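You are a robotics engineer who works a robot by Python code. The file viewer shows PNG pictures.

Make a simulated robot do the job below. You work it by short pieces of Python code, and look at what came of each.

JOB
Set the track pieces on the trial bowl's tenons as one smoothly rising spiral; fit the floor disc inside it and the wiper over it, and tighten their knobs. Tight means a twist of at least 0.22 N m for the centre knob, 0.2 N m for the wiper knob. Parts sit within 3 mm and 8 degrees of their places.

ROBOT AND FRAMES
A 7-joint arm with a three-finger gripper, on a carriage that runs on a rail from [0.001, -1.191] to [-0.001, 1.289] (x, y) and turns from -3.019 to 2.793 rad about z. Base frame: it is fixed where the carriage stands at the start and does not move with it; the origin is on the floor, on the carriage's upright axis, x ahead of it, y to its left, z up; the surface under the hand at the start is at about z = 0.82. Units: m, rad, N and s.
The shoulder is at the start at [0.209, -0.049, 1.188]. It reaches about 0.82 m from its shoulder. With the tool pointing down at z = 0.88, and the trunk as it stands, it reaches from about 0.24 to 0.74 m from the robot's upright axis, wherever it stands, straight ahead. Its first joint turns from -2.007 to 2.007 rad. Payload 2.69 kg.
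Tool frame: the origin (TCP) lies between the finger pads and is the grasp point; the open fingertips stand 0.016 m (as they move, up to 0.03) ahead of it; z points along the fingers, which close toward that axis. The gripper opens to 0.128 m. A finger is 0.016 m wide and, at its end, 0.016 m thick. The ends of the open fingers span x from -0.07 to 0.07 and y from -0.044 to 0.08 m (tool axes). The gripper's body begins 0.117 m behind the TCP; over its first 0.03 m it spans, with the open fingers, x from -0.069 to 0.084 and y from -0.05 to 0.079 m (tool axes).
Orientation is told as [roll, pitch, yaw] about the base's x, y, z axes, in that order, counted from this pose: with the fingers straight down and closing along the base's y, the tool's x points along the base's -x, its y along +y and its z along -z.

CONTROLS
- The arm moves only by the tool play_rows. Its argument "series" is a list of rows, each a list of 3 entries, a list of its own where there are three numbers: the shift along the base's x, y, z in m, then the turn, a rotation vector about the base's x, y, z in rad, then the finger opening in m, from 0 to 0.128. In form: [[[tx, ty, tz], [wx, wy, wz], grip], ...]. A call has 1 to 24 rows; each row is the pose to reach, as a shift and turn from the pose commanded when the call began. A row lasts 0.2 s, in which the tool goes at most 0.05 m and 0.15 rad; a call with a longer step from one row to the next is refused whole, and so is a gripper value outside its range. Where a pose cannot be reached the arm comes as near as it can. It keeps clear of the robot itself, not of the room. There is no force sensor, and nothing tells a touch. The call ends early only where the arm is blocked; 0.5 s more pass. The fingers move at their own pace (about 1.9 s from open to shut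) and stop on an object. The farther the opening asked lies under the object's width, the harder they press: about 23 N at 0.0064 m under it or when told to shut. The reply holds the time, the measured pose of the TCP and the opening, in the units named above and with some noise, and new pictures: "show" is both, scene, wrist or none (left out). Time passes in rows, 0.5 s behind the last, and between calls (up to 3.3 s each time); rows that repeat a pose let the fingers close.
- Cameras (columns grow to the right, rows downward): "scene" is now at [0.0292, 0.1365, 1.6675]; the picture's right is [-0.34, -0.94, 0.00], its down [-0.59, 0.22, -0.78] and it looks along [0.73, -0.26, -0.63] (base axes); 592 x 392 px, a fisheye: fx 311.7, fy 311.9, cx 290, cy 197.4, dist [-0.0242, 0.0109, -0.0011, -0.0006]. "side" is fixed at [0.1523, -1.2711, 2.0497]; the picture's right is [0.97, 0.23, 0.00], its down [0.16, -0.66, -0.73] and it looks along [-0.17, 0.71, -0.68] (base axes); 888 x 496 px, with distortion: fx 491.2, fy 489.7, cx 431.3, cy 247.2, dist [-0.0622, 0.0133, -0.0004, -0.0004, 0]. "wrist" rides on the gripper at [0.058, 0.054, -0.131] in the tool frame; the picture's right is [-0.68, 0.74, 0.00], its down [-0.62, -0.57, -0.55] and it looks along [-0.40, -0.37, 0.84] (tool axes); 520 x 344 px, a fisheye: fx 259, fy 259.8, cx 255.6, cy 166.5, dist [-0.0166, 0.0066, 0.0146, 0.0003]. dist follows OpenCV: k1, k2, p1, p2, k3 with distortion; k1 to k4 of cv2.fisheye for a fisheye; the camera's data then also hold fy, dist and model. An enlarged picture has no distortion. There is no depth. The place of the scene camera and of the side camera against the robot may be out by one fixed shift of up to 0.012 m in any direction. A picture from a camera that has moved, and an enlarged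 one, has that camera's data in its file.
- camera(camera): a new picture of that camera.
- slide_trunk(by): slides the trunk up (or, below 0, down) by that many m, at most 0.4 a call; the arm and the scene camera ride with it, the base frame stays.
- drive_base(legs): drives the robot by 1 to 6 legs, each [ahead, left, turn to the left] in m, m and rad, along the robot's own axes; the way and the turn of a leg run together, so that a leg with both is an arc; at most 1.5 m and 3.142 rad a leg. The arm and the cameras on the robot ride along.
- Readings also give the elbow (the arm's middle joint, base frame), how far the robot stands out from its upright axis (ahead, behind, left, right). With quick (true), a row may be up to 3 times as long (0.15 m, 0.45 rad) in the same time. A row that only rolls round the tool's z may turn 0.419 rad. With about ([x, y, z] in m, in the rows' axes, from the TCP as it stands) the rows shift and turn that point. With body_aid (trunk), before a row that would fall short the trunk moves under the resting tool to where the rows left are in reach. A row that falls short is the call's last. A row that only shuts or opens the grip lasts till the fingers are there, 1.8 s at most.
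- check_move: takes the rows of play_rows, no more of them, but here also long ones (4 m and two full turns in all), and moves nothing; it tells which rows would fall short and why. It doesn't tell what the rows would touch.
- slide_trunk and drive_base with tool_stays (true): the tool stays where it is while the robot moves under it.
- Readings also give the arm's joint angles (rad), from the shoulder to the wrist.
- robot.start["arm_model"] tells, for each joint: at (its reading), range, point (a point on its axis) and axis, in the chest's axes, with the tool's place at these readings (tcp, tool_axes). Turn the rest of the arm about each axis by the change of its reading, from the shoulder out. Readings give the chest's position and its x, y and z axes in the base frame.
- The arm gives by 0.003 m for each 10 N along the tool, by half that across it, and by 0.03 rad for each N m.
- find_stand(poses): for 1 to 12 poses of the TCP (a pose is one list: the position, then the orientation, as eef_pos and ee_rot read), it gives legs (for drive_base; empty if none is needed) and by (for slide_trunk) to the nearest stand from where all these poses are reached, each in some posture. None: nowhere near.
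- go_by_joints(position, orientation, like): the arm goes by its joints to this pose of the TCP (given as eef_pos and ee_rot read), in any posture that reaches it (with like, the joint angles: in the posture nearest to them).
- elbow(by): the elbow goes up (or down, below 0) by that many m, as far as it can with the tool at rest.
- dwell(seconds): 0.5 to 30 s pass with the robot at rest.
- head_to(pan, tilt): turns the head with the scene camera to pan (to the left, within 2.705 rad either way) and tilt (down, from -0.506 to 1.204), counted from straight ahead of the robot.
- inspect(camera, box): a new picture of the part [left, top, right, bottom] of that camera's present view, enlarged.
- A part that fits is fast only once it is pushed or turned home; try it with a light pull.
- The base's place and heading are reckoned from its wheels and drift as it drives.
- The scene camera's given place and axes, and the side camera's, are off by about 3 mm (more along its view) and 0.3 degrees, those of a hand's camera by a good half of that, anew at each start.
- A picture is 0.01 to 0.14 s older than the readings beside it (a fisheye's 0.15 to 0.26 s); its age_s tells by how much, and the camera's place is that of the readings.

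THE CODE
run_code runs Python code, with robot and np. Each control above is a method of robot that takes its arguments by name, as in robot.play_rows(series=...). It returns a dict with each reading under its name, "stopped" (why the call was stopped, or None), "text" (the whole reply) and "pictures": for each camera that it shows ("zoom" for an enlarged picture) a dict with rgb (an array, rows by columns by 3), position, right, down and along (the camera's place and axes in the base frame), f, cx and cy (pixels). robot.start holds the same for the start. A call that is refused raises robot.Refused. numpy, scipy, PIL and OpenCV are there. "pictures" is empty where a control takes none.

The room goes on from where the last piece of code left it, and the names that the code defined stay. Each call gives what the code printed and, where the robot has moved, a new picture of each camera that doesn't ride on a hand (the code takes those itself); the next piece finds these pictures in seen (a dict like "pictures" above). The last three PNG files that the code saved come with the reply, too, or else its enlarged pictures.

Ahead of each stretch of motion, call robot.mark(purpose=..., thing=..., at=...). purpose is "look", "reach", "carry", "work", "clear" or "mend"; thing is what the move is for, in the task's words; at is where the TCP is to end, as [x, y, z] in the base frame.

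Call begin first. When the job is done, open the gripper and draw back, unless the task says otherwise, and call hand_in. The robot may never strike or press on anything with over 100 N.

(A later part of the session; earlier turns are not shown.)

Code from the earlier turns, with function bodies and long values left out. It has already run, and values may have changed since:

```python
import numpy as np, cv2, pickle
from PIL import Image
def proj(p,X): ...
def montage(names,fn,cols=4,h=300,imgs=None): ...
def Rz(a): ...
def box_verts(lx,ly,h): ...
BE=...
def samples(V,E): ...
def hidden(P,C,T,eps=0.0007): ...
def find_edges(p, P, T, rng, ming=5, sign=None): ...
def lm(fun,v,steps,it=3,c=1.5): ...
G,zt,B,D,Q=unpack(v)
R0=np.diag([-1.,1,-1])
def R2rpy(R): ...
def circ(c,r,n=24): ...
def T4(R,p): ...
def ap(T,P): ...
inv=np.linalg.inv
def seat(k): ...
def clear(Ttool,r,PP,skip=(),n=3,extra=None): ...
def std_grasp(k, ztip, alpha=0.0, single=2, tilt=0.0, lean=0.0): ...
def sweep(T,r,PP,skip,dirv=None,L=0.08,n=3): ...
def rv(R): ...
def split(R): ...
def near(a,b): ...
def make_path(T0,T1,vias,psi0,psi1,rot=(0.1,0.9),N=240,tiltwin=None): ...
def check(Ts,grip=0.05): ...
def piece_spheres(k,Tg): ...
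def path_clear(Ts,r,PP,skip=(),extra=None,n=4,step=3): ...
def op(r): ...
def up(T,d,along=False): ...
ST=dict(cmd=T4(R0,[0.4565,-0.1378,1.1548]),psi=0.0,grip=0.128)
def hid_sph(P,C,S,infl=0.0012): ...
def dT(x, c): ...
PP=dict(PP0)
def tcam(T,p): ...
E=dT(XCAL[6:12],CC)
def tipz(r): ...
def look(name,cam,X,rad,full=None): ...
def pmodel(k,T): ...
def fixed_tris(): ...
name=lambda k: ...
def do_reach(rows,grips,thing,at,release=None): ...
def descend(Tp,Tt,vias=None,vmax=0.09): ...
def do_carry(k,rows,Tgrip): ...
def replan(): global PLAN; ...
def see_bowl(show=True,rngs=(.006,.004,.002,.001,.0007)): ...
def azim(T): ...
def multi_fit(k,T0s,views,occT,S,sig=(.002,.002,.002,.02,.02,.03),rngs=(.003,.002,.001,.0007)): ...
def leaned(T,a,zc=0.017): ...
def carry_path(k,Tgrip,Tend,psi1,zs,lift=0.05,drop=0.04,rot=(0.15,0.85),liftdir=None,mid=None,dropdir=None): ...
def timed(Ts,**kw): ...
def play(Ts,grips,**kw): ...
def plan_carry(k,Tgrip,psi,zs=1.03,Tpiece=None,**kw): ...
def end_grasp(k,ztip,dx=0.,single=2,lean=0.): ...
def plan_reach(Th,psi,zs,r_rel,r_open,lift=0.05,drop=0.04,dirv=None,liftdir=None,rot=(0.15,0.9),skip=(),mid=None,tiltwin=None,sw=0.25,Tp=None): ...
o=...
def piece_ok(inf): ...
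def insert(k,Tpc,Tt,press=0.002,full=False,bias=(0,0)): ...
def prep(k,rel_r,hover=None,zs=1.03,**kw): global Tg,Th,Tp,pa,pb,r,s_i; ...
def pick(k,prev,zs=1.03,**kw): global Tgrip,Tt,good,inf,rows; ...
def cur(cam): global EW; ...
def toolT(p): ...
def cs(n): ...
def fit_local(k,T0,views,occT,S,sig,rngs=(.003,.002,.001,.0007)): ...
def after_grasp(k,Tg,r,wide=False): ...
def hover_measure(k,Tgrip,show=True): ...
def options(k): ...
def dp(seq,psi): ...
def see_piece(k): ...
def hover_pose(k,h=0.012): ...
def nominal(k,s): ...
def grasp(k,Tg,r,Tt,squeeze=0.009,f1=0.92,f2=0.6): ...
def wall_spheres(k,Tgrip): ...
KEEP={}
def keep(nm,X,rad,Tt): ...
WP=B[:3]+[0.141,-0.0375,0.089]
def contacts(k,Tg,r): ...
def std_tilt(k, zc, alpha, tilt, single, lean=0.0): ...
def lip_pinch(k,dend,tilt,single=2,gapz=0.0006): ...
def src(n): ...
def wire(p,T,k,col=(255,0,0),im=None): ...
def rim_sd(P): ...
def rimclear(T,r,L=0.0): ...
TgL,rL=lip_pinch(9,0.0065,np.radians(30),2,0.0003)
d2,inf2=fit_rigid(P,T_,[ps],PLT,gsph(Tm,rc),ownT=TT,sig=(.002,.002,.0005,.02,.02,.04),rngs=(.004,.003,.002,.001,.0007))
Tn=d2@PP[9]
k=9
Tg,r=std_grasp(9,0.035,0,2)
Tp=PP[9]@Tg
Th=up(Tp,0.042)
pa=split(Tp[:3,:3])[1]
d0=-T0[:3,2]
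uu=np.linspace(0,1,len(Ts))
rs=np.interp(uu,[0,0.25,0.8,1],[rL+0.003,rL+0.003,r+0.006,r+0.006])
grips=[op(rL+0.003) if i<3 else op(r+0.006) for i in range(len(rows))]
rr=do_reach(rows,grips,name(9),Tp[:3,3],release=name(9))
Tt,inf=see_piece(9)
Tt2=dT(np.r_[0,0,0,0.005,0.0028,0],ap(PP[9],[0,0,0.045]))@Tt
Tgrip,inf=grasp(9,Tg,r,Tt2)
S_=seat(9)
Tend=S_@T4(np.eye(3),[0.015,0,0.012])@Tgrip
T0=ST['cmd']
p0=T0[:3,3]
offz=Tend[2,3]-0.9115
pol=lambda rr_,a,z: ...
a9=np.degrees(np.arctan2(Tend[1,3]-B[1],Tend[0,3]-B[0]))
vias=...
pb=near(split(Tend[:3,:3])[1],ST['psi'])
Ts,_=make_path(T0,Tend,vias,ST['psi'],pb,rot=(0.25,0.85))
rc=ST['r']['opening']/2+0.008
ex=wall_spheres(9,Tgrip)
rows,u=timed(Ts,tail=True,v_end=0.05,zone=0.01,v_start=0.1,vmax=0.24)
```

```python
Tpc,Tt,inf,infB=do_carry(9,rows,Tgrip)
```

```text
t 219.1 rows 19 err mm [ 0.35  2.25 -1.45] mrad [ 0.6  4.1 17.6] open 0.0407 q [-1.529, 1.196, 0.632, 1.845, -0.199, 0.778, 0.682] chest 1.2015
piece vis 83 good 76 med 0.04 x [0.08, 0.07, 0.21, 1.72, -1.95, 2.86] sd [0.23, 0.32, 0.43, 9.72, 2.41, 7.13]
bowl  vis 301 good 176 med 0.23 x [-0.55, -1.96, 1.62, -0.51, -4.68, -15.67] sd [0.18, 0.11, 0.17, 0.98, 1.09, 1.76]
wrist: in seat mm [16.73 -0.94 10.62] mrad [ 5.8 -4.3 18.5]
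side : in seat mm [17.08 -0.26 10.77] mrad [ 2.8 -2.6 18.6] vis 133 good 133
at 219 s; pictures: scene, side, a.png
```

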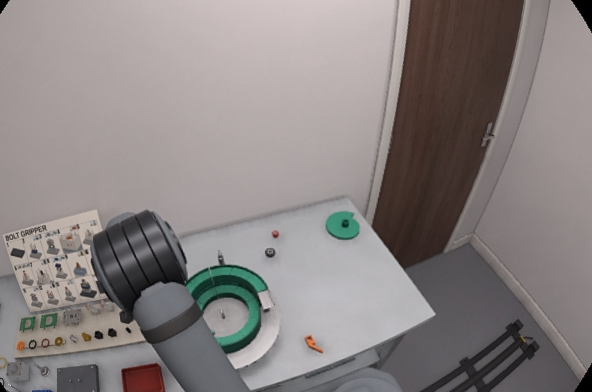

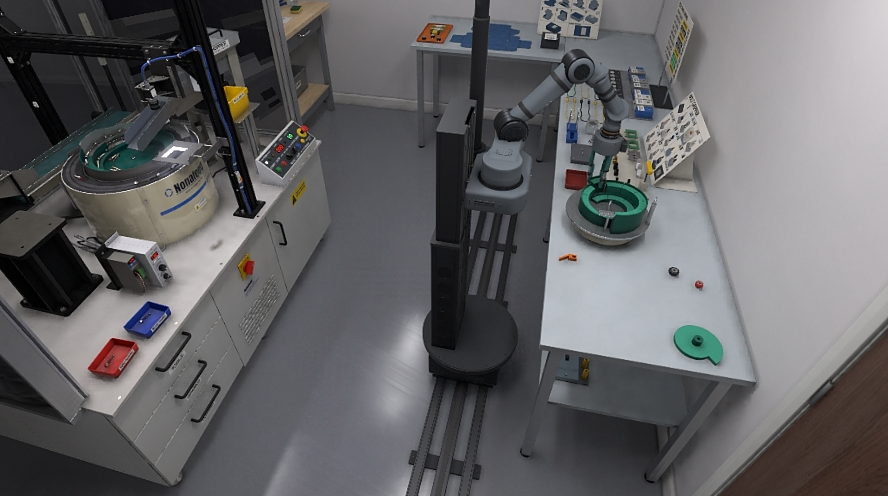

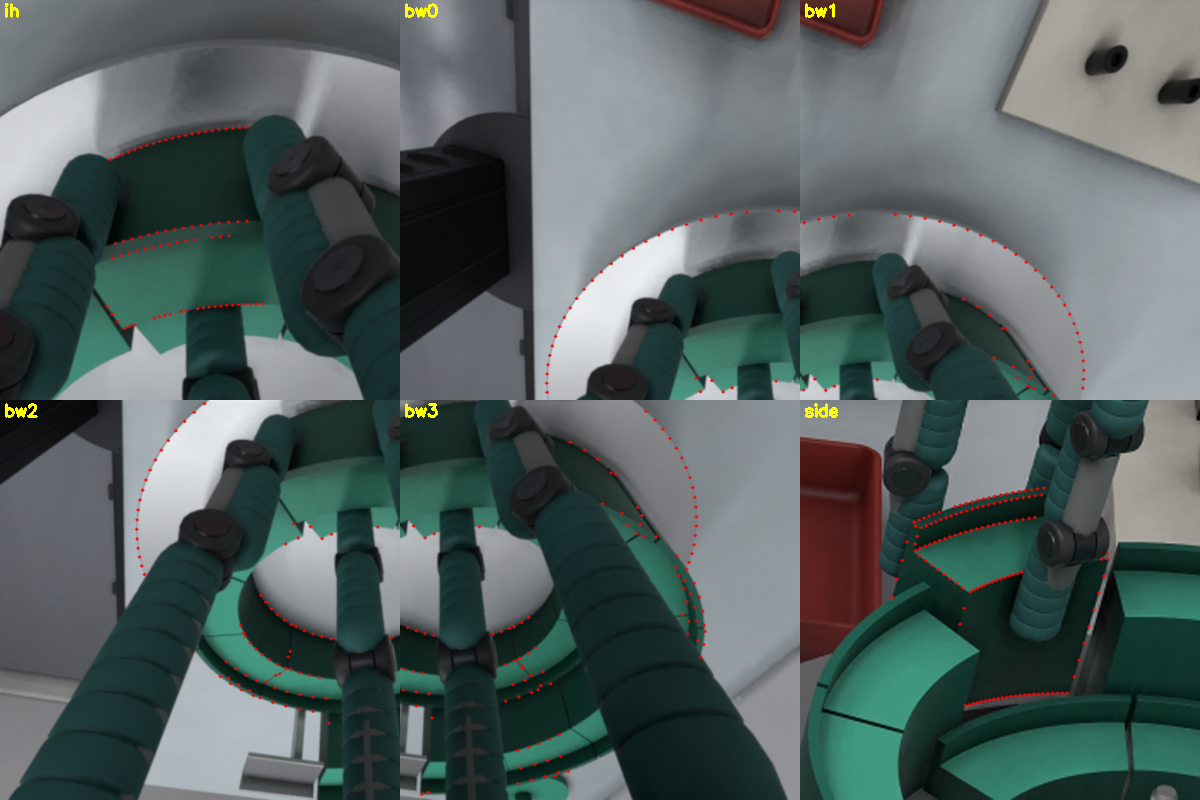

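```python
ok=insert(9,Tpc,Tt,bias=(0.0002,0))
```

```text
t 220.7 rows 8 err mm [ 1.17 -1.94  2.65] mrad [ 0.2 -4.2  2.5] open 0.0407 q [-1.511, 1.22, 0.656, 1.857, -0.188, 0.733, 0.672] chest 1.2029
moved [  7.4 -17.8 -10.1] asked [  6.4 -15.5 -12.7]
piece vis 83 good 69 med 0.04 x [-0.15, -0.21, 0.01, 2.35, -4.32, 0.48] sd [0.24, 0.32, 0.43, 9.73, 2.47, 7.16]
bowl  vis 319 good 185 med 0.20 x [-0.32, 0.12, -1.92, 0.11, 0.05, -4.67] sd [0.17, 0.1, 0.15, 0.93, 1.05, 1.55]
wrist: in seat mm [ 0.   -0.35 -0.08] mrad [ 2.4 -4.2  5.2]
side : in seat mm [ 0.01 -0.3  -0.22] mrad [ 1.5 -1.8  3.4] vis 101 good 100
SEATED
at 221 s; pictures: scene, side, a.png
```

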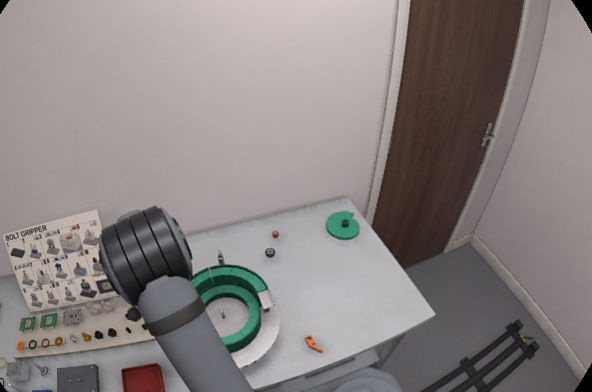

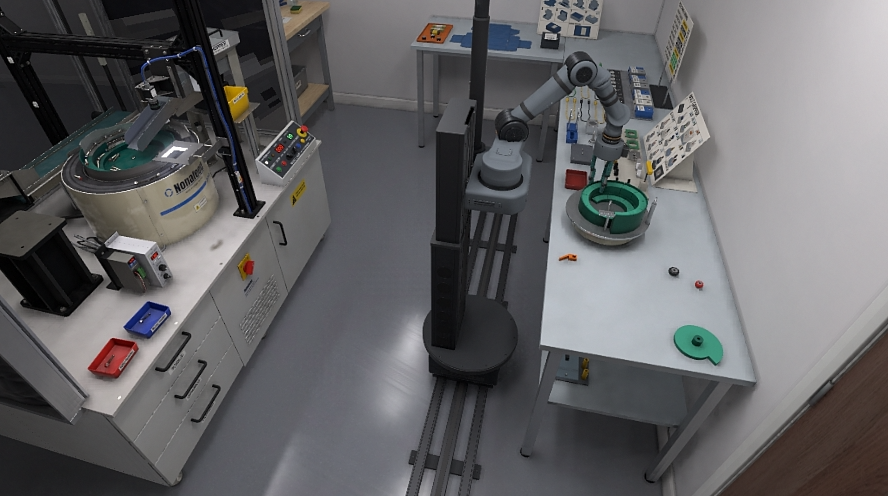

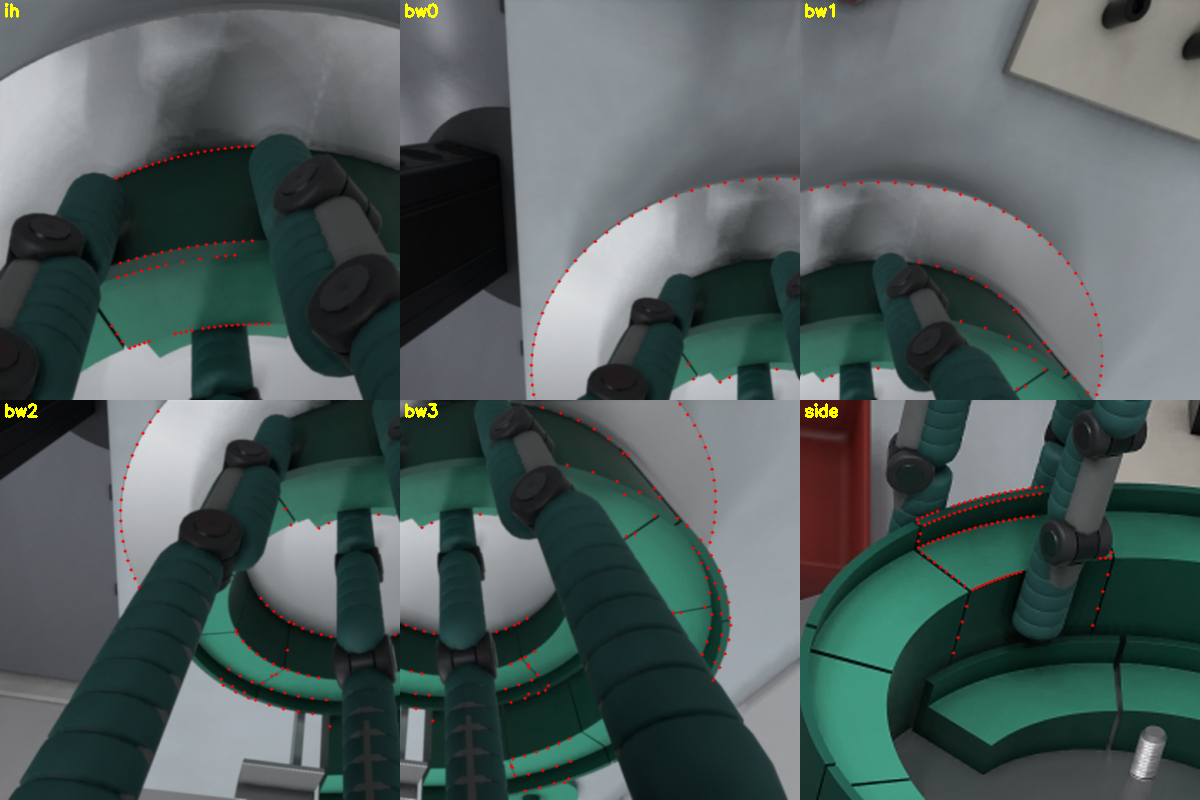

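```python
Fs=cur('side'); Fc=cur('scene')
DC=np.array([0.7339,-0.2298,0.835])
look('d_s','side',DC,0.085,Fs); look('d_c','scene',DC,0.09,Fc)
look('h_s','side',DC+[0,0,0.01],0.025,Fs); look('h_c','scene',DC+[0,0,0.01],0.03,Fc)
montage(['d_s','d_c','h_s','h_c'],'a.png',cols=2,h=560)
W_=np.array([0.343,0.072,0.828]); look('w_s','side',W_,0.04,Fs); look('w_c','scene',W_,0.04,Fc)
look('kb_s','side',[0.7037,0.0768,0.835],0.025,Fs); look('kr_s','side',[0.7828,0.0312,0.835],0.025,Fs)
look('kb_c','scene',[0.7037,0.0768,0.835],0.025,Fc); look('kr_c','scene',[0.7828,0.0312,0.835],0.025,Fc)
montage(['w_s','kb_s','kr_s','w_c','kb_c','kr_c'],'b.png',cols=3,h=440)
print({n:(p['rgb'].shape,round(p['f'])) for n,p in KEEP.items()})
montage(list(KEEP),'c.png',cols=3,h=440,imgs=[p['rgb'] for p in KEEP.values()])
```

```text
{'post_a': ((520, 520, 3), 1674), 'kb_a': ((520, 520, 3), 1940), 'kr_a': ((520, 520, 3), 1940), 'cp_a': ((520, 520, 3), 1487), 'post_b': ((520, 520, 3), 1445)}
at 221 s; pictures: a.png, b.png, c.png
```

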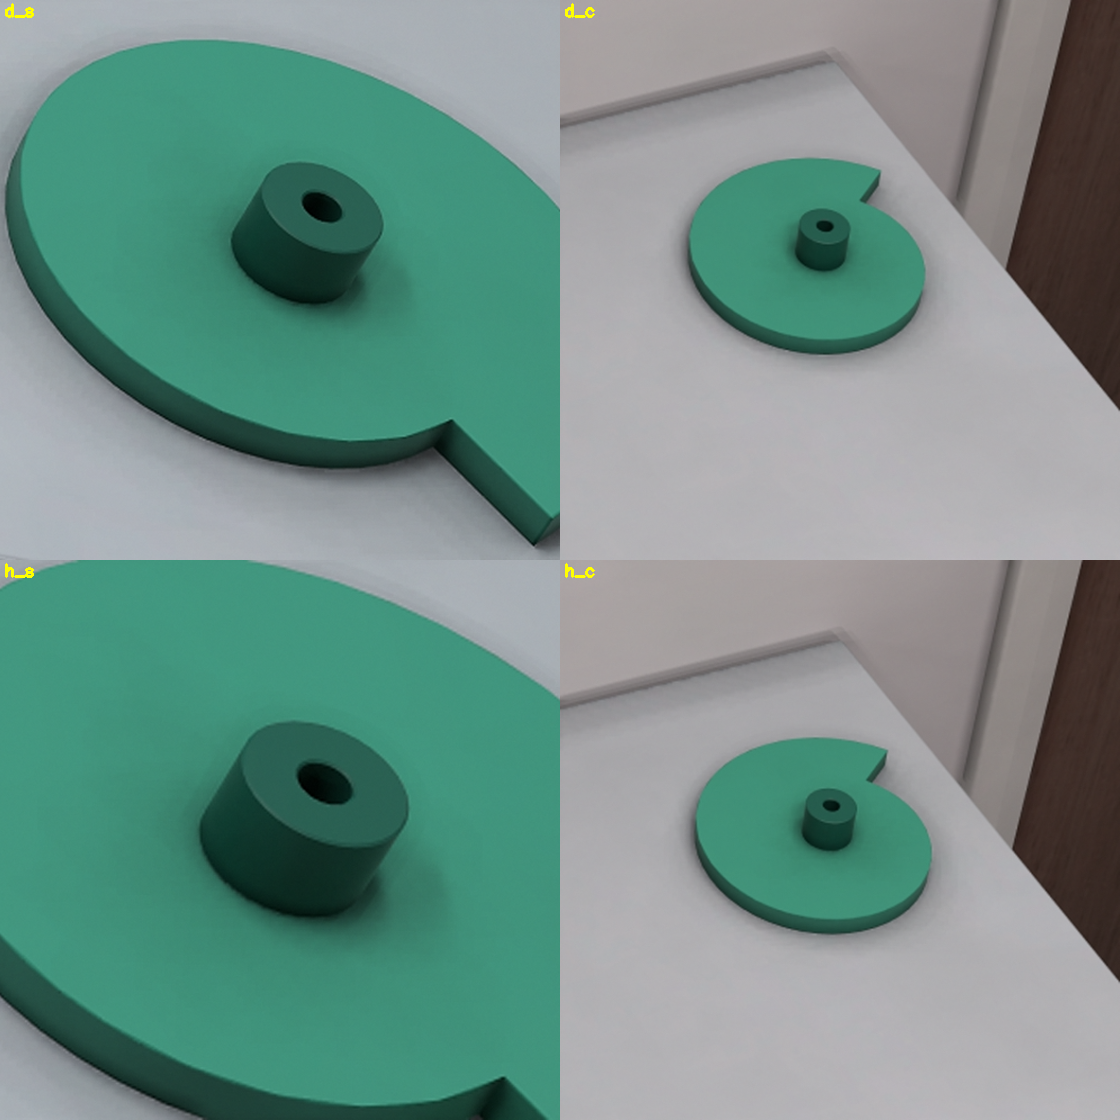

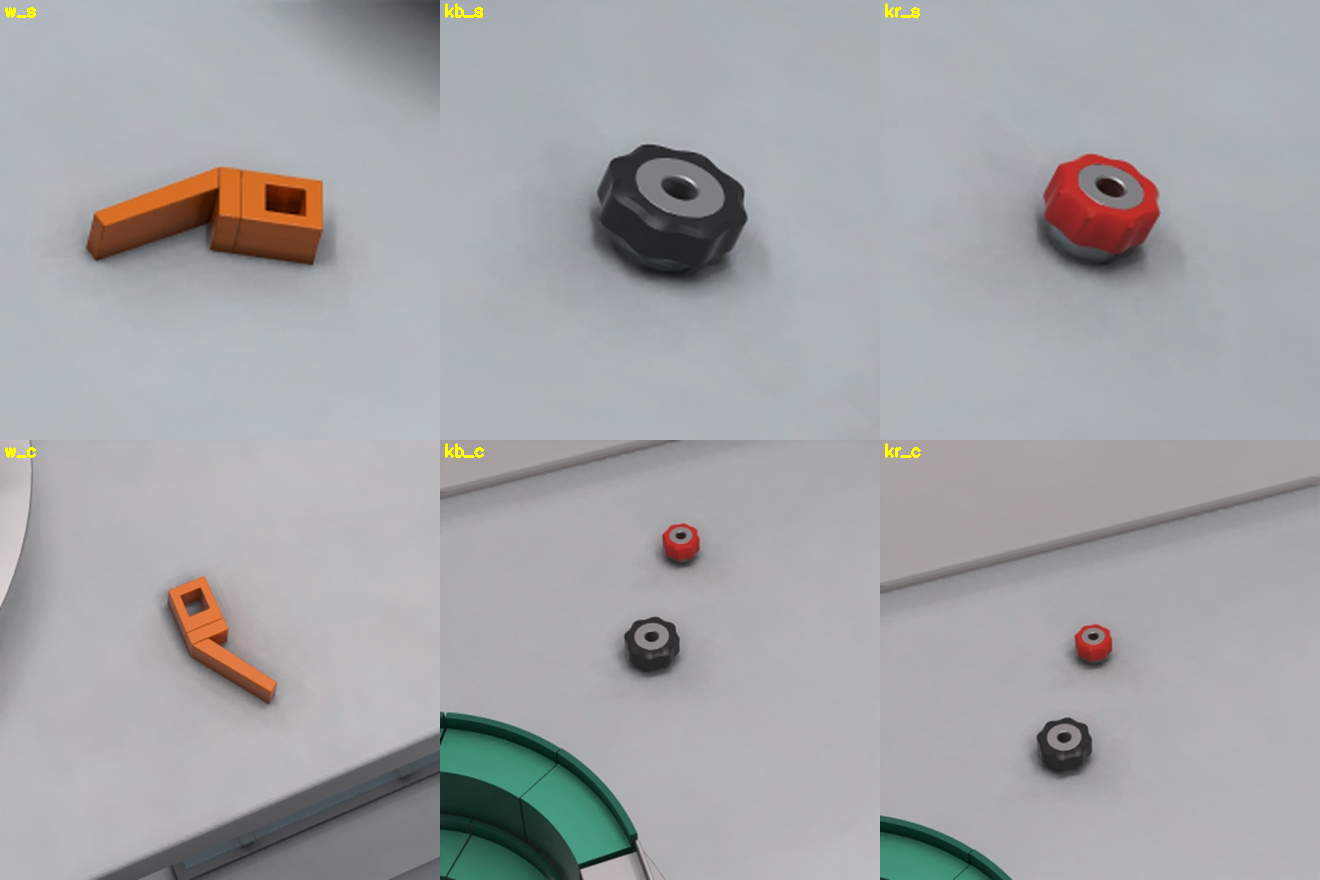

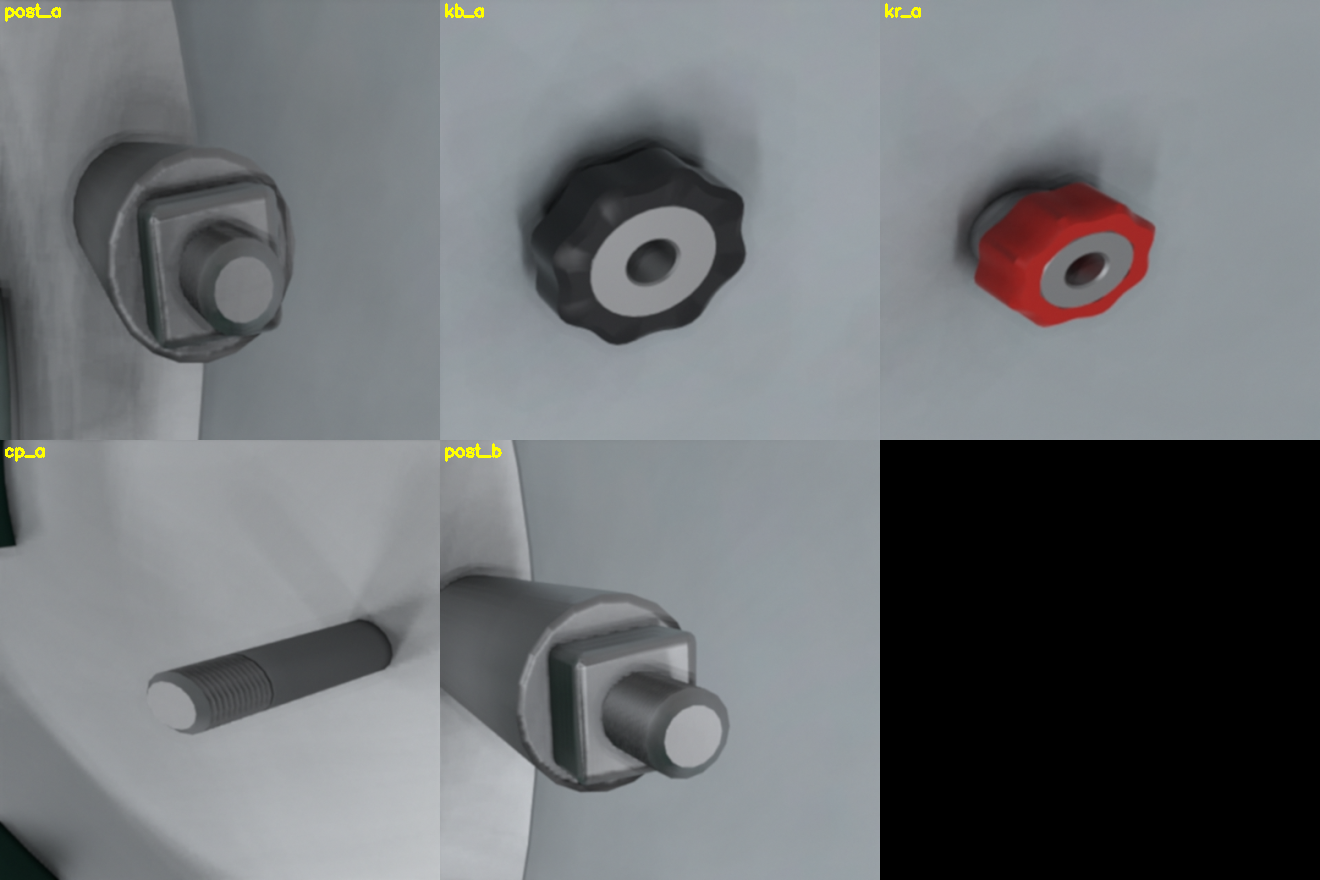

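```python
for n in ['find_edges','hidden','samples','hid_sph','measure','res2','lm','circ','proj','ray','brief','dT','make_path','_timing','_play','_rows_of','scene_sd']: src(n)
P,T_,TT=pmodel(9,PP[9]); p=cs('s')
o=find_edges(p,P[:5],T_[:5],0.002); print([np.asarray(x).round(2) for x in o])
print(hidden(P[:5],p['position'],TT))
print(BE[:3], samples(box_verts(.01,.01,.01),BE)[0].shape, box_verts(.01,.02,.03), circ([0,0,0],1,4))
print(inf.keys())
```

```text
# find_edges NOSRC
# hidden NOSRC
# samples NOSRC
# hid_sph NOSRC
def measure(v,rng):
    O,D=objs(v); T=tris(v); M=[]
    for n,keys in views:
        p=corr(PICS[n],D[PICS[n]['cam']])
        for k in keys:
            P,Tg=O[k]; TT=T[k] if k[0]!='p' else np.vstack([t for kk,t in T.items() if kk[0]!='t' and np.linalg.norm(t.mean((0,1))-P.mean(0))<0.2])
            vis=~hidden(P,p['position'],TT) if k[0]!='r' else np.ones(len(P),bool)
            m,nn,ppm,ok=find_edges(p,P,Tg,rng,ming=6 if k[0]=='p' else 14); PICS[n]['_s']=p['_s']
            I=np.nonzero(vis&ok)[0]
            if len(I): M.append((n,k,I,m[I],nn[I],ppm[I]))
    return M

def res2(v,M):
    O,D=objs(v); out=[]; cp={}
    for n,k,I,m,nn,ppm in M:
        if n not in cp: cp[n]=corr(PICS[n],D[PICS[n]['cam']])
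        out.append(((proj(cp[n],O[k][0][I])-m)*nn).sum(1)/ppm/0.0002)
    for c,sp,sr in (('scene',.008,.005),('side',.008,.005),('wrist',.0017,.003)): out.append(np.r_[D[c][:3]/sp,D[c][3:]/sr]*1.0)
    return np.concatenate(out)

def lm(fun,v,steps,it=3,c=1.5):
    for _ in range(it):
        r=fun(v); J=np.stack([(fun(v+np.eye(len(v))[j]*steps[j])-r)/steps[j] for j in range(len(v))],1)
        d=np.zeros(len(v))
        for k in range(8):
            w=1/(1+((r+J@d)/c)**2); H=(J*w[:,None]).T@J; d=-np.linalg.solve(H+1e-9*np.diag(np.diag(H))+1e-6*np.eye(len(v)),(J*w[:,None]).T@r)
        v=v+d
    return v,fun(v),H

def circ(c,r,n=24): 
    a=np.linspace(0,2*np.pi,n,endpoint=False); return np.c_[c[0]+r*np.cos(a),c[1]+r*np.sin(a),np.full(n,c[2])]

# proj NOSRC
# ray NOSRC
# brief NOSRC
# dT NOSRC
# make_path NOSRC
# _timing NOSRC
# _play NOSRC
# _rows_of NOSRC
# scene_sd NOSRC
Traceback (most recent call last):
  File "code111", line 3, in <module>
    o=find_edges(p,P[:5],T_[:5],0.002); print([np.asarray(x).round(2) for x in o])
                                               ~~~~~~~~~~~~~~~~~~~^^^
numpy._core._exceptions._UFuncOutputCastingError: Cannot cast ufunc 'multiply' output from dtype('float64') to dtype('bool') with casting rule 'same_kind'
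at 221 s; pictures: none, as the robot has not moved
```

```python
def poly_s(V,n,closed=False,m=0.12):
    V=np.asarray(V,float); W=np.roll(V,-1,0) if closed else V[1:]; V=V if closed else V[:-1]
    u=np.linspace(m,1-m,n) if n>1 else np.array([0.5])
    P=(V[:,None]*(1-u)[None,:,None]+W[:,None]*u[None,:,None]).reshape(-1,3); T=np.repeat((W-V)/np.linalg.norm(W-V,axis=1)[:,None],len(u),0); return P,T
def circ_s(c,r,n=24):
    a=np.linspace(0,2*np.pi,n,endpoint=False); return circ(c,r,n),np.c_[-np.sin(a),np.cos(a),0*a]
def cyl_sil(c,r,z0,z1,C,n=5):
    d=np.array([C[0]-c[0],C[1]-c[1]]); L=np.linalg.norm(d); a=np.arctan2(d[1],d[0]); b=np.arccos(min(r/L,0.999))
    P=np.array([[c[0]+r*np.cos(a+s*b),c[1]+r*np.sin(a+s*b),z] for s in (-1,1) for z in np.linspace(z0,z1,n+2)[1:-1]]); return P,np.tile([0,0,1.],(len(P),1))
def prism(V2,z0,z1,c=None):
    V2=np.asarray(V2)[:,:2]; c=V2.mean(0) if c is None else np.asarray(c)[:2]; n=len(V2); L=[]
    for i in range(n):
        a,b=V2[i],V2[(i+1)%n]; L+=[[[*a,z0],[*b,z0],[*b,z1]],[[*a,z0],[*b,z1],[*a,z1]],[[*c,z1],[*a,z1],[*b,z1]]]
    return np.array(L)
def cat(L): return np.vstack([l[0] for l in L]),np.vstack([l[1] for l in L])
def placed(T,loc_model):
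    def m(C):
        P,Tg,tr=loc_model(ap(inv(T),C)); return ap(T,P),Tg@T[:3,:3].T,ap(T,tr)
    return m
def fitp(model,v0,sig,views,rngs=(.003,.002,.001,.0006),occT=None,S=None,ming=5,s0=0.00015,vp=None):
    # model(v)(C)->P,T,tris ; views may be a function of v
    v=np.array(v0,float); sig=np.array(sig,float); vp=v.copy() if vp is None else np.array(vp,float); fr=np.nonzero(sig>0)[0]
    vf=views if callable(views) else (lambda v:views)
    for rng in rngs:
        M=[]; nv=0
        for i,p in enumerate(vf(v)):
            P,Tg,tr=model(v)(p['position']); vis=~hidden(P,p['position'],tr if occT is None else np.vstack([tr,occT]),0.0005)
            Si=S[i] if isinstance(S,list) else S
            if Si is not None: vis&=~hid_sph(P,p['position'],Si)
            m,nn,ppm,ok=find_edges(p,P,Tg,rng,ming=ming); I=np.nonzero(vis&ok)[0]; nv+=vis.sum(); M.append((I,m[I],nn[I],ppm[I],vis))
        def fun(x):
            w=v.copy(); w[fr]=x; mo=model(w); out=[((proj(p,mo(p['position'])[0][I])-m)*nn).sum(1)/ppm/s0 if len(I) else np.zeros(0) for p,(I,m,nn,ppm,_) in zip(vf(w),M)]
            return np.concatenate(out+[(x-vp[fr])/sig[fr]*0.7])
        x,r_,H=lm(fun,v[fr],np.maximum(sig[fr]*0.01,1e-6),it=2,c=1.5*max(1,rng/0.001)); v[fr]=x
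    r_=r_[:-len(fr)]; sd=np.zeros(len(v)); sd[fr]=np.sqrt(np.diag(np.linalg.inv(H)))
    print('vis',nv,'found',len(r_),'good',(np.abs(r_)<2).sum(),'med %.3f'%(np.median(np.abs(r_))*s0*1000)); print(' v ',(v*1000).round(2).tolist()); print(' sd',(sd*1000).round(2).tolist())
    ims=[]
    for p,mm in zip(vf(v),M):
        im=p['rgb'].copy(); P=model(v)(p['position'])[0]
        for q in proj(p,P[mm[4]]):
            if np.all(np.abs(q)<5000): cv2.circle(im,tuple(np.round(q*8).astype(int)),10,(255,255,0),-1,cv2.LINE_AA,3)
        ims.append(im)
    return v,ims
def disc_loc(q):
    r0,pit,th,rh,hh,rb,g0,g1=q
    def m(C):
        t=np.linspace(0,2*np.pi,73); t[0]+=g0/r0; t[-1]-=g1/(r0+pit); r=r0+pit*t/2/np.pi; O=np.c_[r*np.cos(-t),r*np.sin(-t),0*t]; Z=np.array([0,0,1.])
        mid=(t[1:]+t[:-1])/2; rm=r0+pit*mid/2/np.pi; Pm=np.c_[rm*np.cos(-mid),rm*np.sin(-mid),0*mid]; Tm_=poly_s(O,1)[1]
        L=[(Pm+Z*th,Tm_),(Pm,Tm_),poly_s([O[0]+Z*th,O[-1]+Z*th],10),poly_s([O[0],O[-1]],10),poly_s([O[-1],O[-1]+Z*th],3),circ_s([0,0,hh],rh),circ_s([0,0,th],rh),circ_s([0,0,hh],rb,12),cyl_sil([0,0],rh,th,hh,C)]
        return (*cat(L),np.vstack([prism(O[::2],0,th,[0,0]),prism(circ([0,0,0],rh*0.995,16),th,hh)]))
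    return m
def disc_m(v): return placed(T4(Rz(v[3]),v[:3]),disc_loc(v[4:12]))
look('d_s','side',DC+[0.01,-0.01,0],0.1,Fs)
def vws(v): return [cs('d_s'),cs('h_s'),tcam(T4(np.eye(3),v[12:15]),cs('h_c'))]
v0=[0.7339,-0.2298,zt,np.radians(-54),0.052,0.031,0.012,0.013,0.034,0.0045,0,0,0,0,0]
vD,ims=fitp(disc_m,v0,[.003,.003,0,.05,.002,.002,.002,.001,.002,.001,.001,.001,.003,.003,.001],vws)
montage(['d_s','h_s','h_c'],'a.png',cols=2,h=560,imgs=ims); print(np.degrees(vD[3]))
```

```text
vis 562 found 514 good 496 med 0.053
 v  [733.98, -229.65, 820.99, -937.63, 51.72, 31.05, 11.9, 13.9, 33.47, 4.56, -0.02, 0.02, 1.38, -0.29, -1.59]
 sd [0.02, 0.03, 0.0, 14.34, 0.08, 0.06, 0.04, 0.02, 0.04, 0.03, 0.74, 1.19, 0.23, 0.17, 0.28]
-53.72217471635724
at 221 s; pictures: a.png
```

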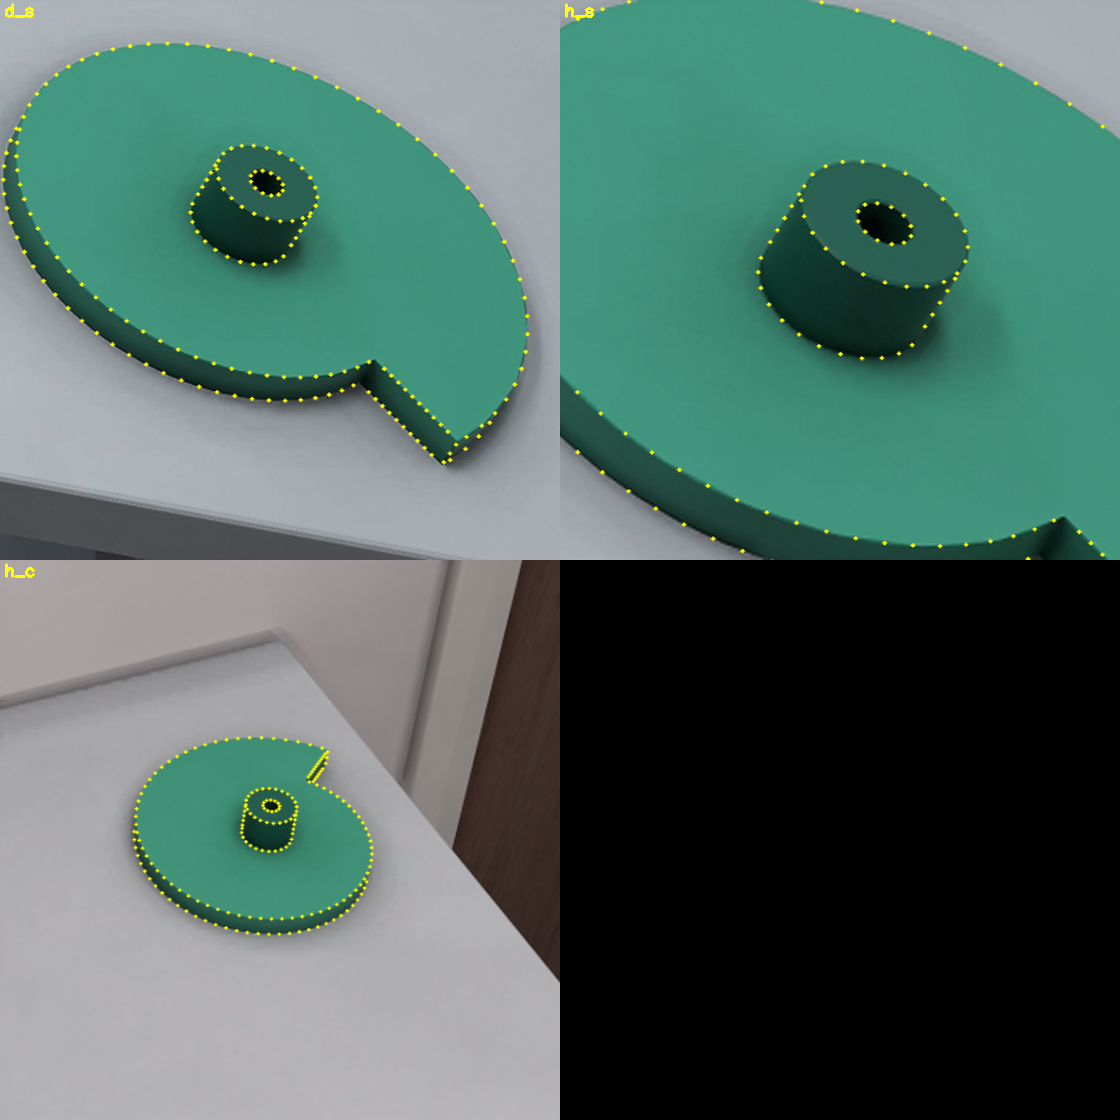

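```python
DISC=T4(Rz(vD[3]),vD[:3]); QD=vD[4:12].copy(); QD[6:]=0
look('w_s','side',W_+[-0.005,0,0],0.036,Fs); look('w_c','scene',W_,0.03,Fc)
def wip_outline(q):
    hw,a,b,hs,h,ang,L,th=q; u=np.array([np.cos(ang),np.sin(ang)]); n=np.array([-u[1],u[0]]); s=np.array([b,-hw])
    return np.array([[-a,-hw],s,s+u*L,s+u*L+n*th,s+[0,th/np.cos(ang)],[b,hw],[-a,hw]])
def wip_loc(q):
    hw,a,b,hs,h,ang,L,th=q; O=wip_outline(q); H=np.array([[-hs,-hs],[hs,-hs],[hs,hs],[-hs,hs]]); z=lambda V,z_:np.c_[V,np.full(len(V),z_)]
    Ls=[poly_s(z(O,h),9,True),poly_s(z(O,0),9,True),poly_s(z(H,h),6,True,0.2)]+[poly_s([[*o,0],[*o,h]],4,m=0.2) for o in O]
    P,T=cat(Ls); tr=np.vstack([prism(O[[0,1,5,6]],0,h),prism(O[[1,2,3,4]],0,h)])
    return lambda C:(P,T,tr)
def wip_m(v): return placed(T4(Rz(v[3]),v[:3]),wip_loc(v[4:12]))
v0=[0.3565,0.0757,zt,np.pi,0.0097,0.01,0.017,0.0053,0.014,np.radians(40),0.042,0.0065,0,0,0]
vW,ims=fitp(wip_m,v0,[.002,.002,0,.03,.001,.001,.001,.001,.001,.1,.004,.002,.002,.002,.001],lambda v:[cs('w_s'),tcam(T4(np.eye(3),v[12:15]),cs('w_c'))],rngs=(.003,.003,.002,.001,.0006))
Image.fromarray(ims[0]).save('a.png'); Image.fromarray(cv2.resize(ims[1],None,fx=1.5,fy=1.5)).save('b.png'); print(np.degrees(vW[[3,9]]))
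look('wp_s','side',WP+[0,0,0.01],0.025,Fs); look('wp_c','scene',WP+[0,0,0.01],0.025,Fc); look('cp_s','side',B[:3]+[0,0,0.035],0.025,Fs)
montage(['wp_s','wp_c','cp_s'],'c.png',cols=3,h=440)
```

```text
vis 281 found 277 good 251 med 0.059
 v  [357.24, 76.0, 820.99, 3153.89, 9.91, 9.96, 17.78, 5.52, 13.72, 657.68, 43.04, 6.17, 1.28, 0.06, -2.22]
 sd [0.04, 0.06, 0.0, 2.42, 0.03, 0.05, 0.05, 0.02, 0.06, 3.15, 0.07, 0.06, 0.35, 0.22, 0.9]
[180.7049  37.682 ]
at 221 s; pictures: a.png, b.png, c.png
```

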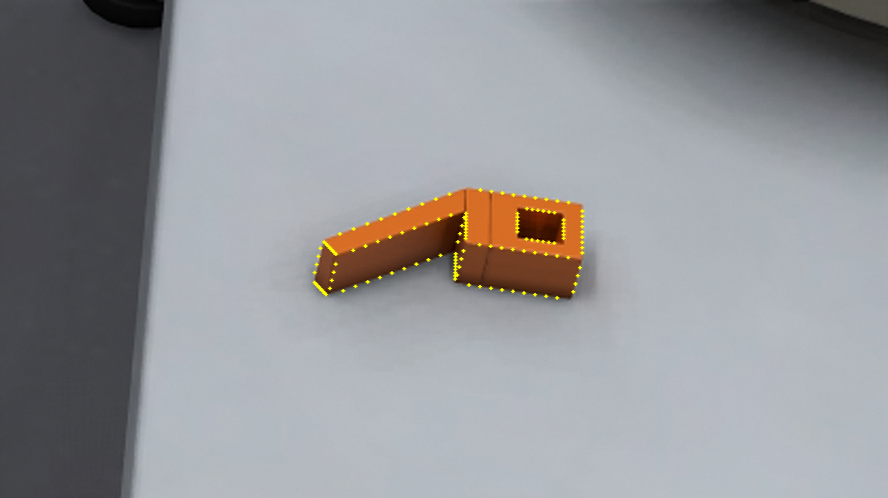

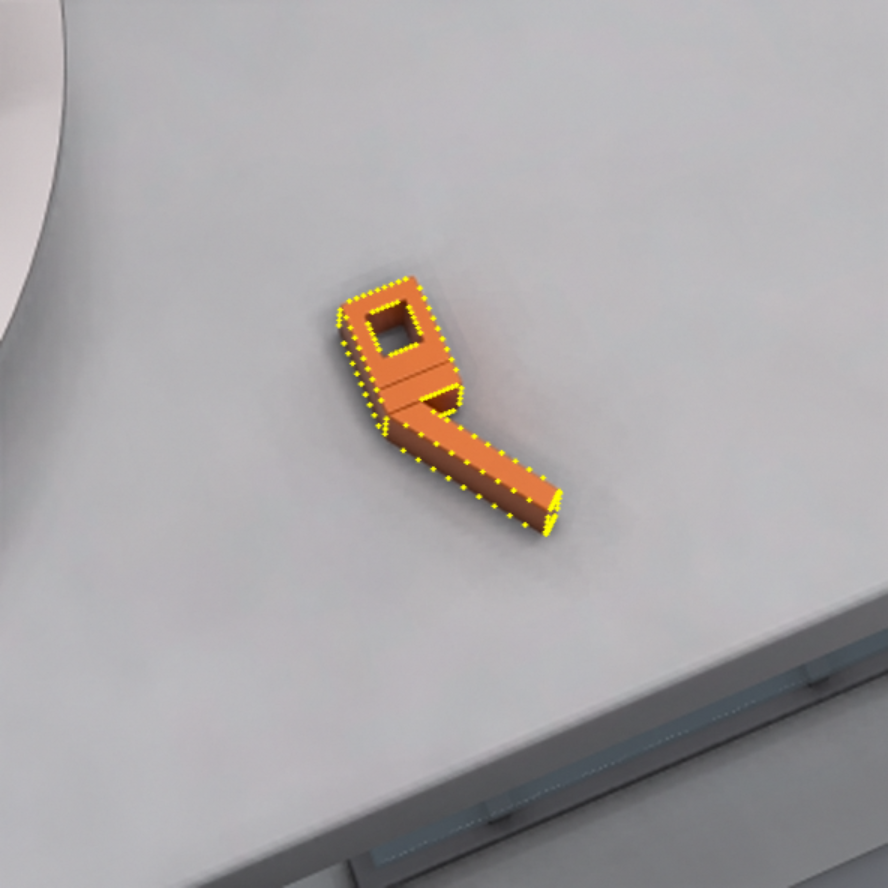

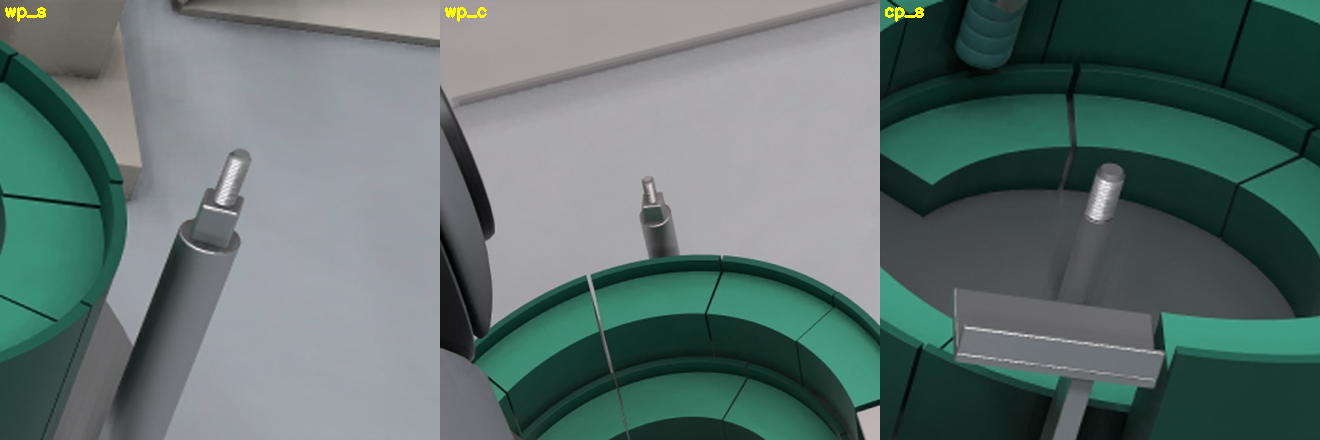

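```python
WIP=T4(Rz(vW[3]),vW[:3]); QW=vW[4:12].copy()
def post_loc(q):
    R,hs,hb,rs,hst,ch=q; H=np.array([[-hs,-hs],[hs,-hs],[hs,hs],[-hs,hs]]); z=lambda V,z_:np.c_[V,np.full(len(V),z_)]
    def m(C):
        Ls=[circ_s([0,0,-0.0002],R),cyl_sil([0,0],R,-0.04,0,C,8),poly_s(z(H,hb-0.0002),6,True,0.2),poly_s(z(H,0),5,True,0.2),cyl_sil([0,0],rs,hb,hst-ch,C,4),circ_s([0,0,hst],rs-ch,12),circ_s([0,0,hst-ch],rs,16)]+[poly_s([[*o,0],[*o,hb]],4,m=0.2) for o in H*0.985]
        tr=np.vstack([prism(circ([0,0,0],R*0.98,16),-0.089,-0.0003),prism(H*0.97,0,hb-0.0003),prism(circ([0,0,0],rs*0.97,12),hb,hst-ch)])
        return (*cat(Ls),tr)
    return m
def post_m(v): return placed(T4(Rz(v[3]),v[:3]),post_loc(v[4:10]))
shv=lambda p,d:tcam(T4(np.eye(3),d),p)
v0=[*WP,np.radians(165),0.0085,0.005,0.012,0.003,0.027,0.0008]+[0]*9
vP,ims=fitp(post_m,v0,[.002,.002,.002,.06,.001,.0005,.002,.0005,.002,.0003]+[.0003]*6+[.002,.002,.002],lambda v:[cs('wp_s'),shv(KEEP['post_a'],v[10:13]),shv(KEEP['post_b'],v[13:16]),shv(cs('wp_c'),v[16:19])],rngs=(.002,.0015,.001,.0006,.0004),s0=0.0001)
print(np.degrees(vP[3]),np.degrees(np.arctan2(B[1]-vP[1],B[0]-vP[0])),np.hypot(B[1]-vP[1],B[0]-vP[0]),vP[2]-B[2])
def cp_loc(q):
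    rs,hst,ch=q
    return lambda C:(*cat([cyl_sil([0,0],rs,0.002,hst-ch,C,16),circ_s([0,0,hst],rs-ch,12),circ_s([0,0,hst-ch],rs,16),circ_s([0,0,0],rs,12)]),prism(circ([0,0,0],rs*0.97,12),0,hst-ch))
def cp_m(v): return placed(T4(np.eye(3),v[:3]),cp_loc(v[3:6]))
vC,ims2=fitp(cp_m,[*B[:3],0.004,0.05,0.001,0,0,0],[.001,.001,0,.0005,.002,.0003,.0003,.0003,.0003],lambda v:[cs('cp_s'),shv(KEEP['cp_a'],v[6:9])],rngs=(.002,.0015,.001,.0006,.0004),s0=0.0001,occT=fixed_tris()[:24])
montage(['wp_s','a','b','wp_c','cp_s','cp_a'],'a.png',cols=3,h=480,imgs=ims+ims2)
```

```text
vis 455 found 401 good 296 med 0.088
 v  [608.81, 249.53, 988.28, 2883.5, 7.91, 4.96, 12.06, 2.97, 27.74, 0.97, -0.27, 0.18, 0.2, -0.75, 0.26, 1.11, 3.54, 0.69, -3.08]
 sd [0.09, 0.28, 0.2, 4.09, 0.02, 0.01, 0.06, 0.01, 0.06, 0.02, 0.08, 0.29, 0.31, 0.1, 0.3, 0.32, 1.15, 0.29, 1.29]
165.21212016879173 165.29924096416735 0.1462660649843174 0.08882266708789865
vis 120 found 110 good 94 med 0.051
 v  [467.43, 286.85, 899.45, 3.91, 49.59, 1.03, -0.6, 0.15, 0.32]
 sd [0.04, 0.19, 0.0, 0.01, 0.13, 0.03, 0.22, 0.21, 0.39]
at 221 s; pictures: a.png
```

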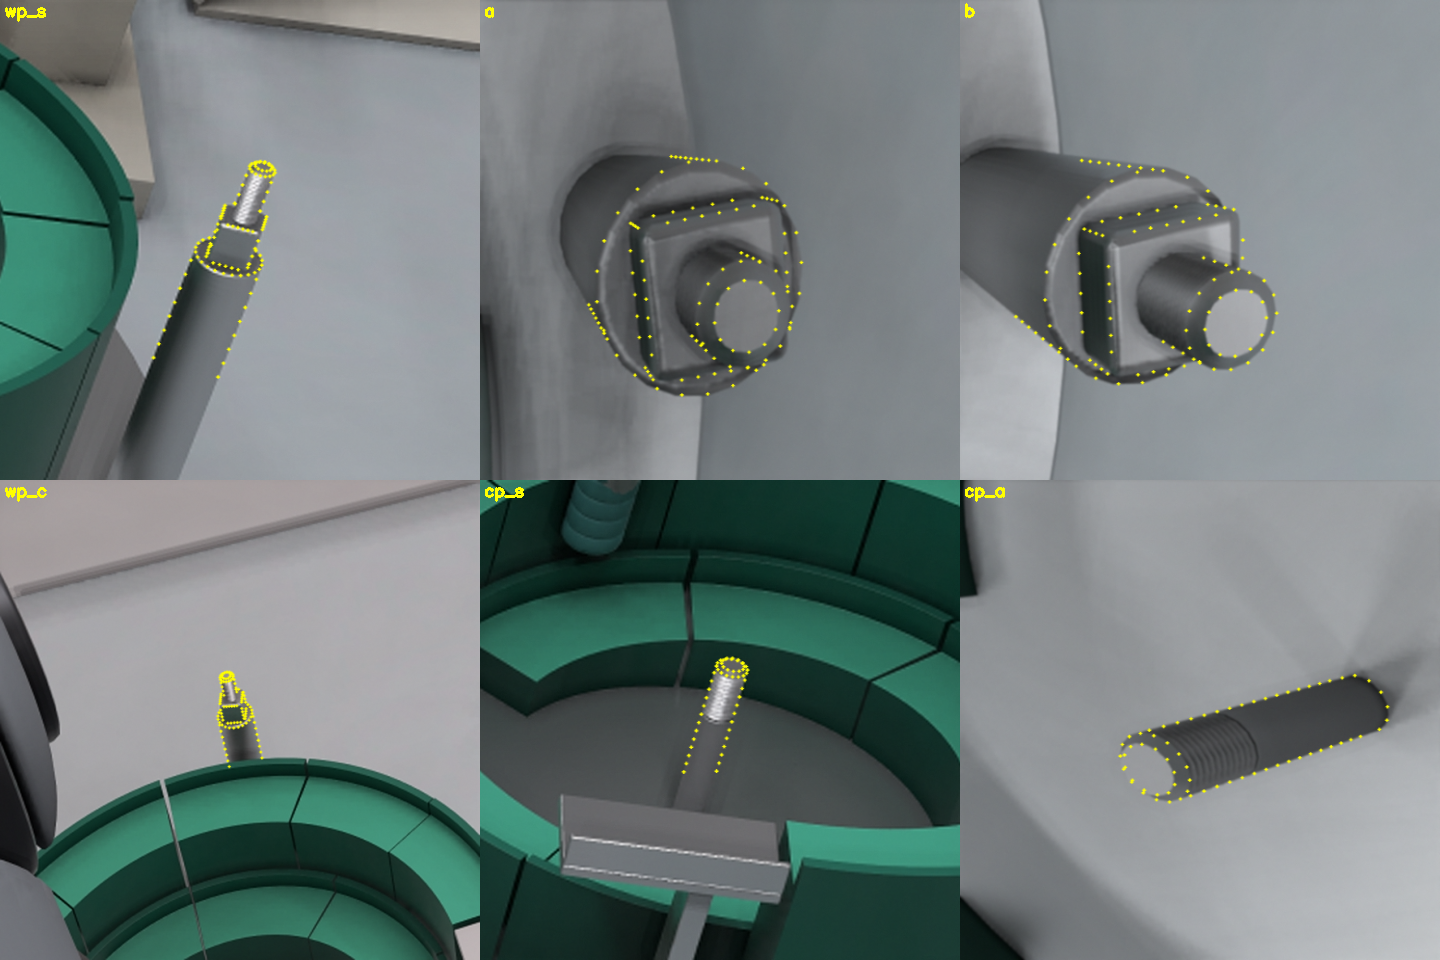

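```python
POST=T4(Rz(np.radians(165.25)),vP[:3]); QP=vP[4:10].copy(); CP=np.array([0.46735,0.28678,B[2]]); QC=vC[3:6].copy()
print(E.round(4)); print({k:v for k,v in ST['r'].items() if k not in('pictures','text')})
print(ST['r']['text'])
rH=0.014+0.008
def vert(xy,ztip,r,psi): return T4(Rz(psi)@R0,[xy[0],xy[1],ztip+tipz(r)])
OFF=np.array([0.003,0.002,0])
def pose6(T): return (T[:3,3]-OFF).tolist()+[float(x) for x in R2rpy(T[:3,:3])]
print(pose6(ST['cmd']))
Tp=vert(DISC[:2,3],zt+0.0135,rH,np.radians(-100))
for ps_ in ([Tp],[Tp,up(Tp,0.04)],[Tp,up(Tp,0.04),up(Tp,0.15)]):
    o=robot.find_stand(poses=[pose6(T) for T in ps_]); print(o['text'])
```

```text
[[ 1.      0.0035 -0.0024  0.005 ]
 [-0.0035  1.     -0.0007  0.0047]
 [ 0.0024  0.0007  1.     -0.0009]
 [ 0.      0.      0.      1.    ]]
{'stopped': None, 'time_s': 220.7, 'eef_pos': [0.4208, 0.3802, 0.9615], 'ee_rot': [-0.002, 0.003, -0.572], 'opening': 0.0407, 'joint angles': [-1.511, 1.22, 0.656, 1.857, -0.188, 0.733, 0.672], 'elbow': [0.2638, 0.3378, 1.4094], "joints allow a turn about the tool's z of": [2.269, -3.84], 'trunk travel left (down, up)': [-0.819, 0.171], 'robot x, y, heading': [0.0017, 0.1203, -0.004], 'stands out': [0.493, 0.219, 1.379, 1.521], 'chest position': [-0.0006, 0.1193, 1.2029], 'chest axes': [[1.0, -0.0005, 0.0005], [0.0005, 1.0, 0.0002], [-0.0005, -0.0002, 1.0]], 'head pan, tilt': [-0.347, 0.684]}
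time_s: 220.7
eef_pos: [0.4208, 0.3802, 0.9615]
ee_rot: [-0.002, 0.003, -0.572]
opening: 0.0407
joint angles: [-1.511, 1.22, 0.656, 1.857, -0.188, 0.733, 0.672]
elbow: [0.2638, 0.3378, 1.4094]
joints allow a turn about the tool's z of: [2.269, -3.84]
trunk travel left (down, up): [-0.819, 0.171]
robot x, y, heading: [0.0017, 0.1203, -0.004]
stands out: [0.493, 0.219, 1.379, 1.521]
chest position: [-0.0006, 0.1193, 1.2029]
chest axes: [[1.0, -0.0005, 0.0005], [0.0005, 1.0, 0.0002], [-0.0005, -0.0002, 1.0]]
head pan, tilt: [-0.347, 0.684]
[0.4206993101517003, 0.3826693645534858, 0.9591609155684684, -0.0026013291584370823, 0.004780479890696965, -0.5779745897078696]
legs: None
by: None
legs: None
by: None
legs: None
by: None
at 221 s; pictures: scene, side
```

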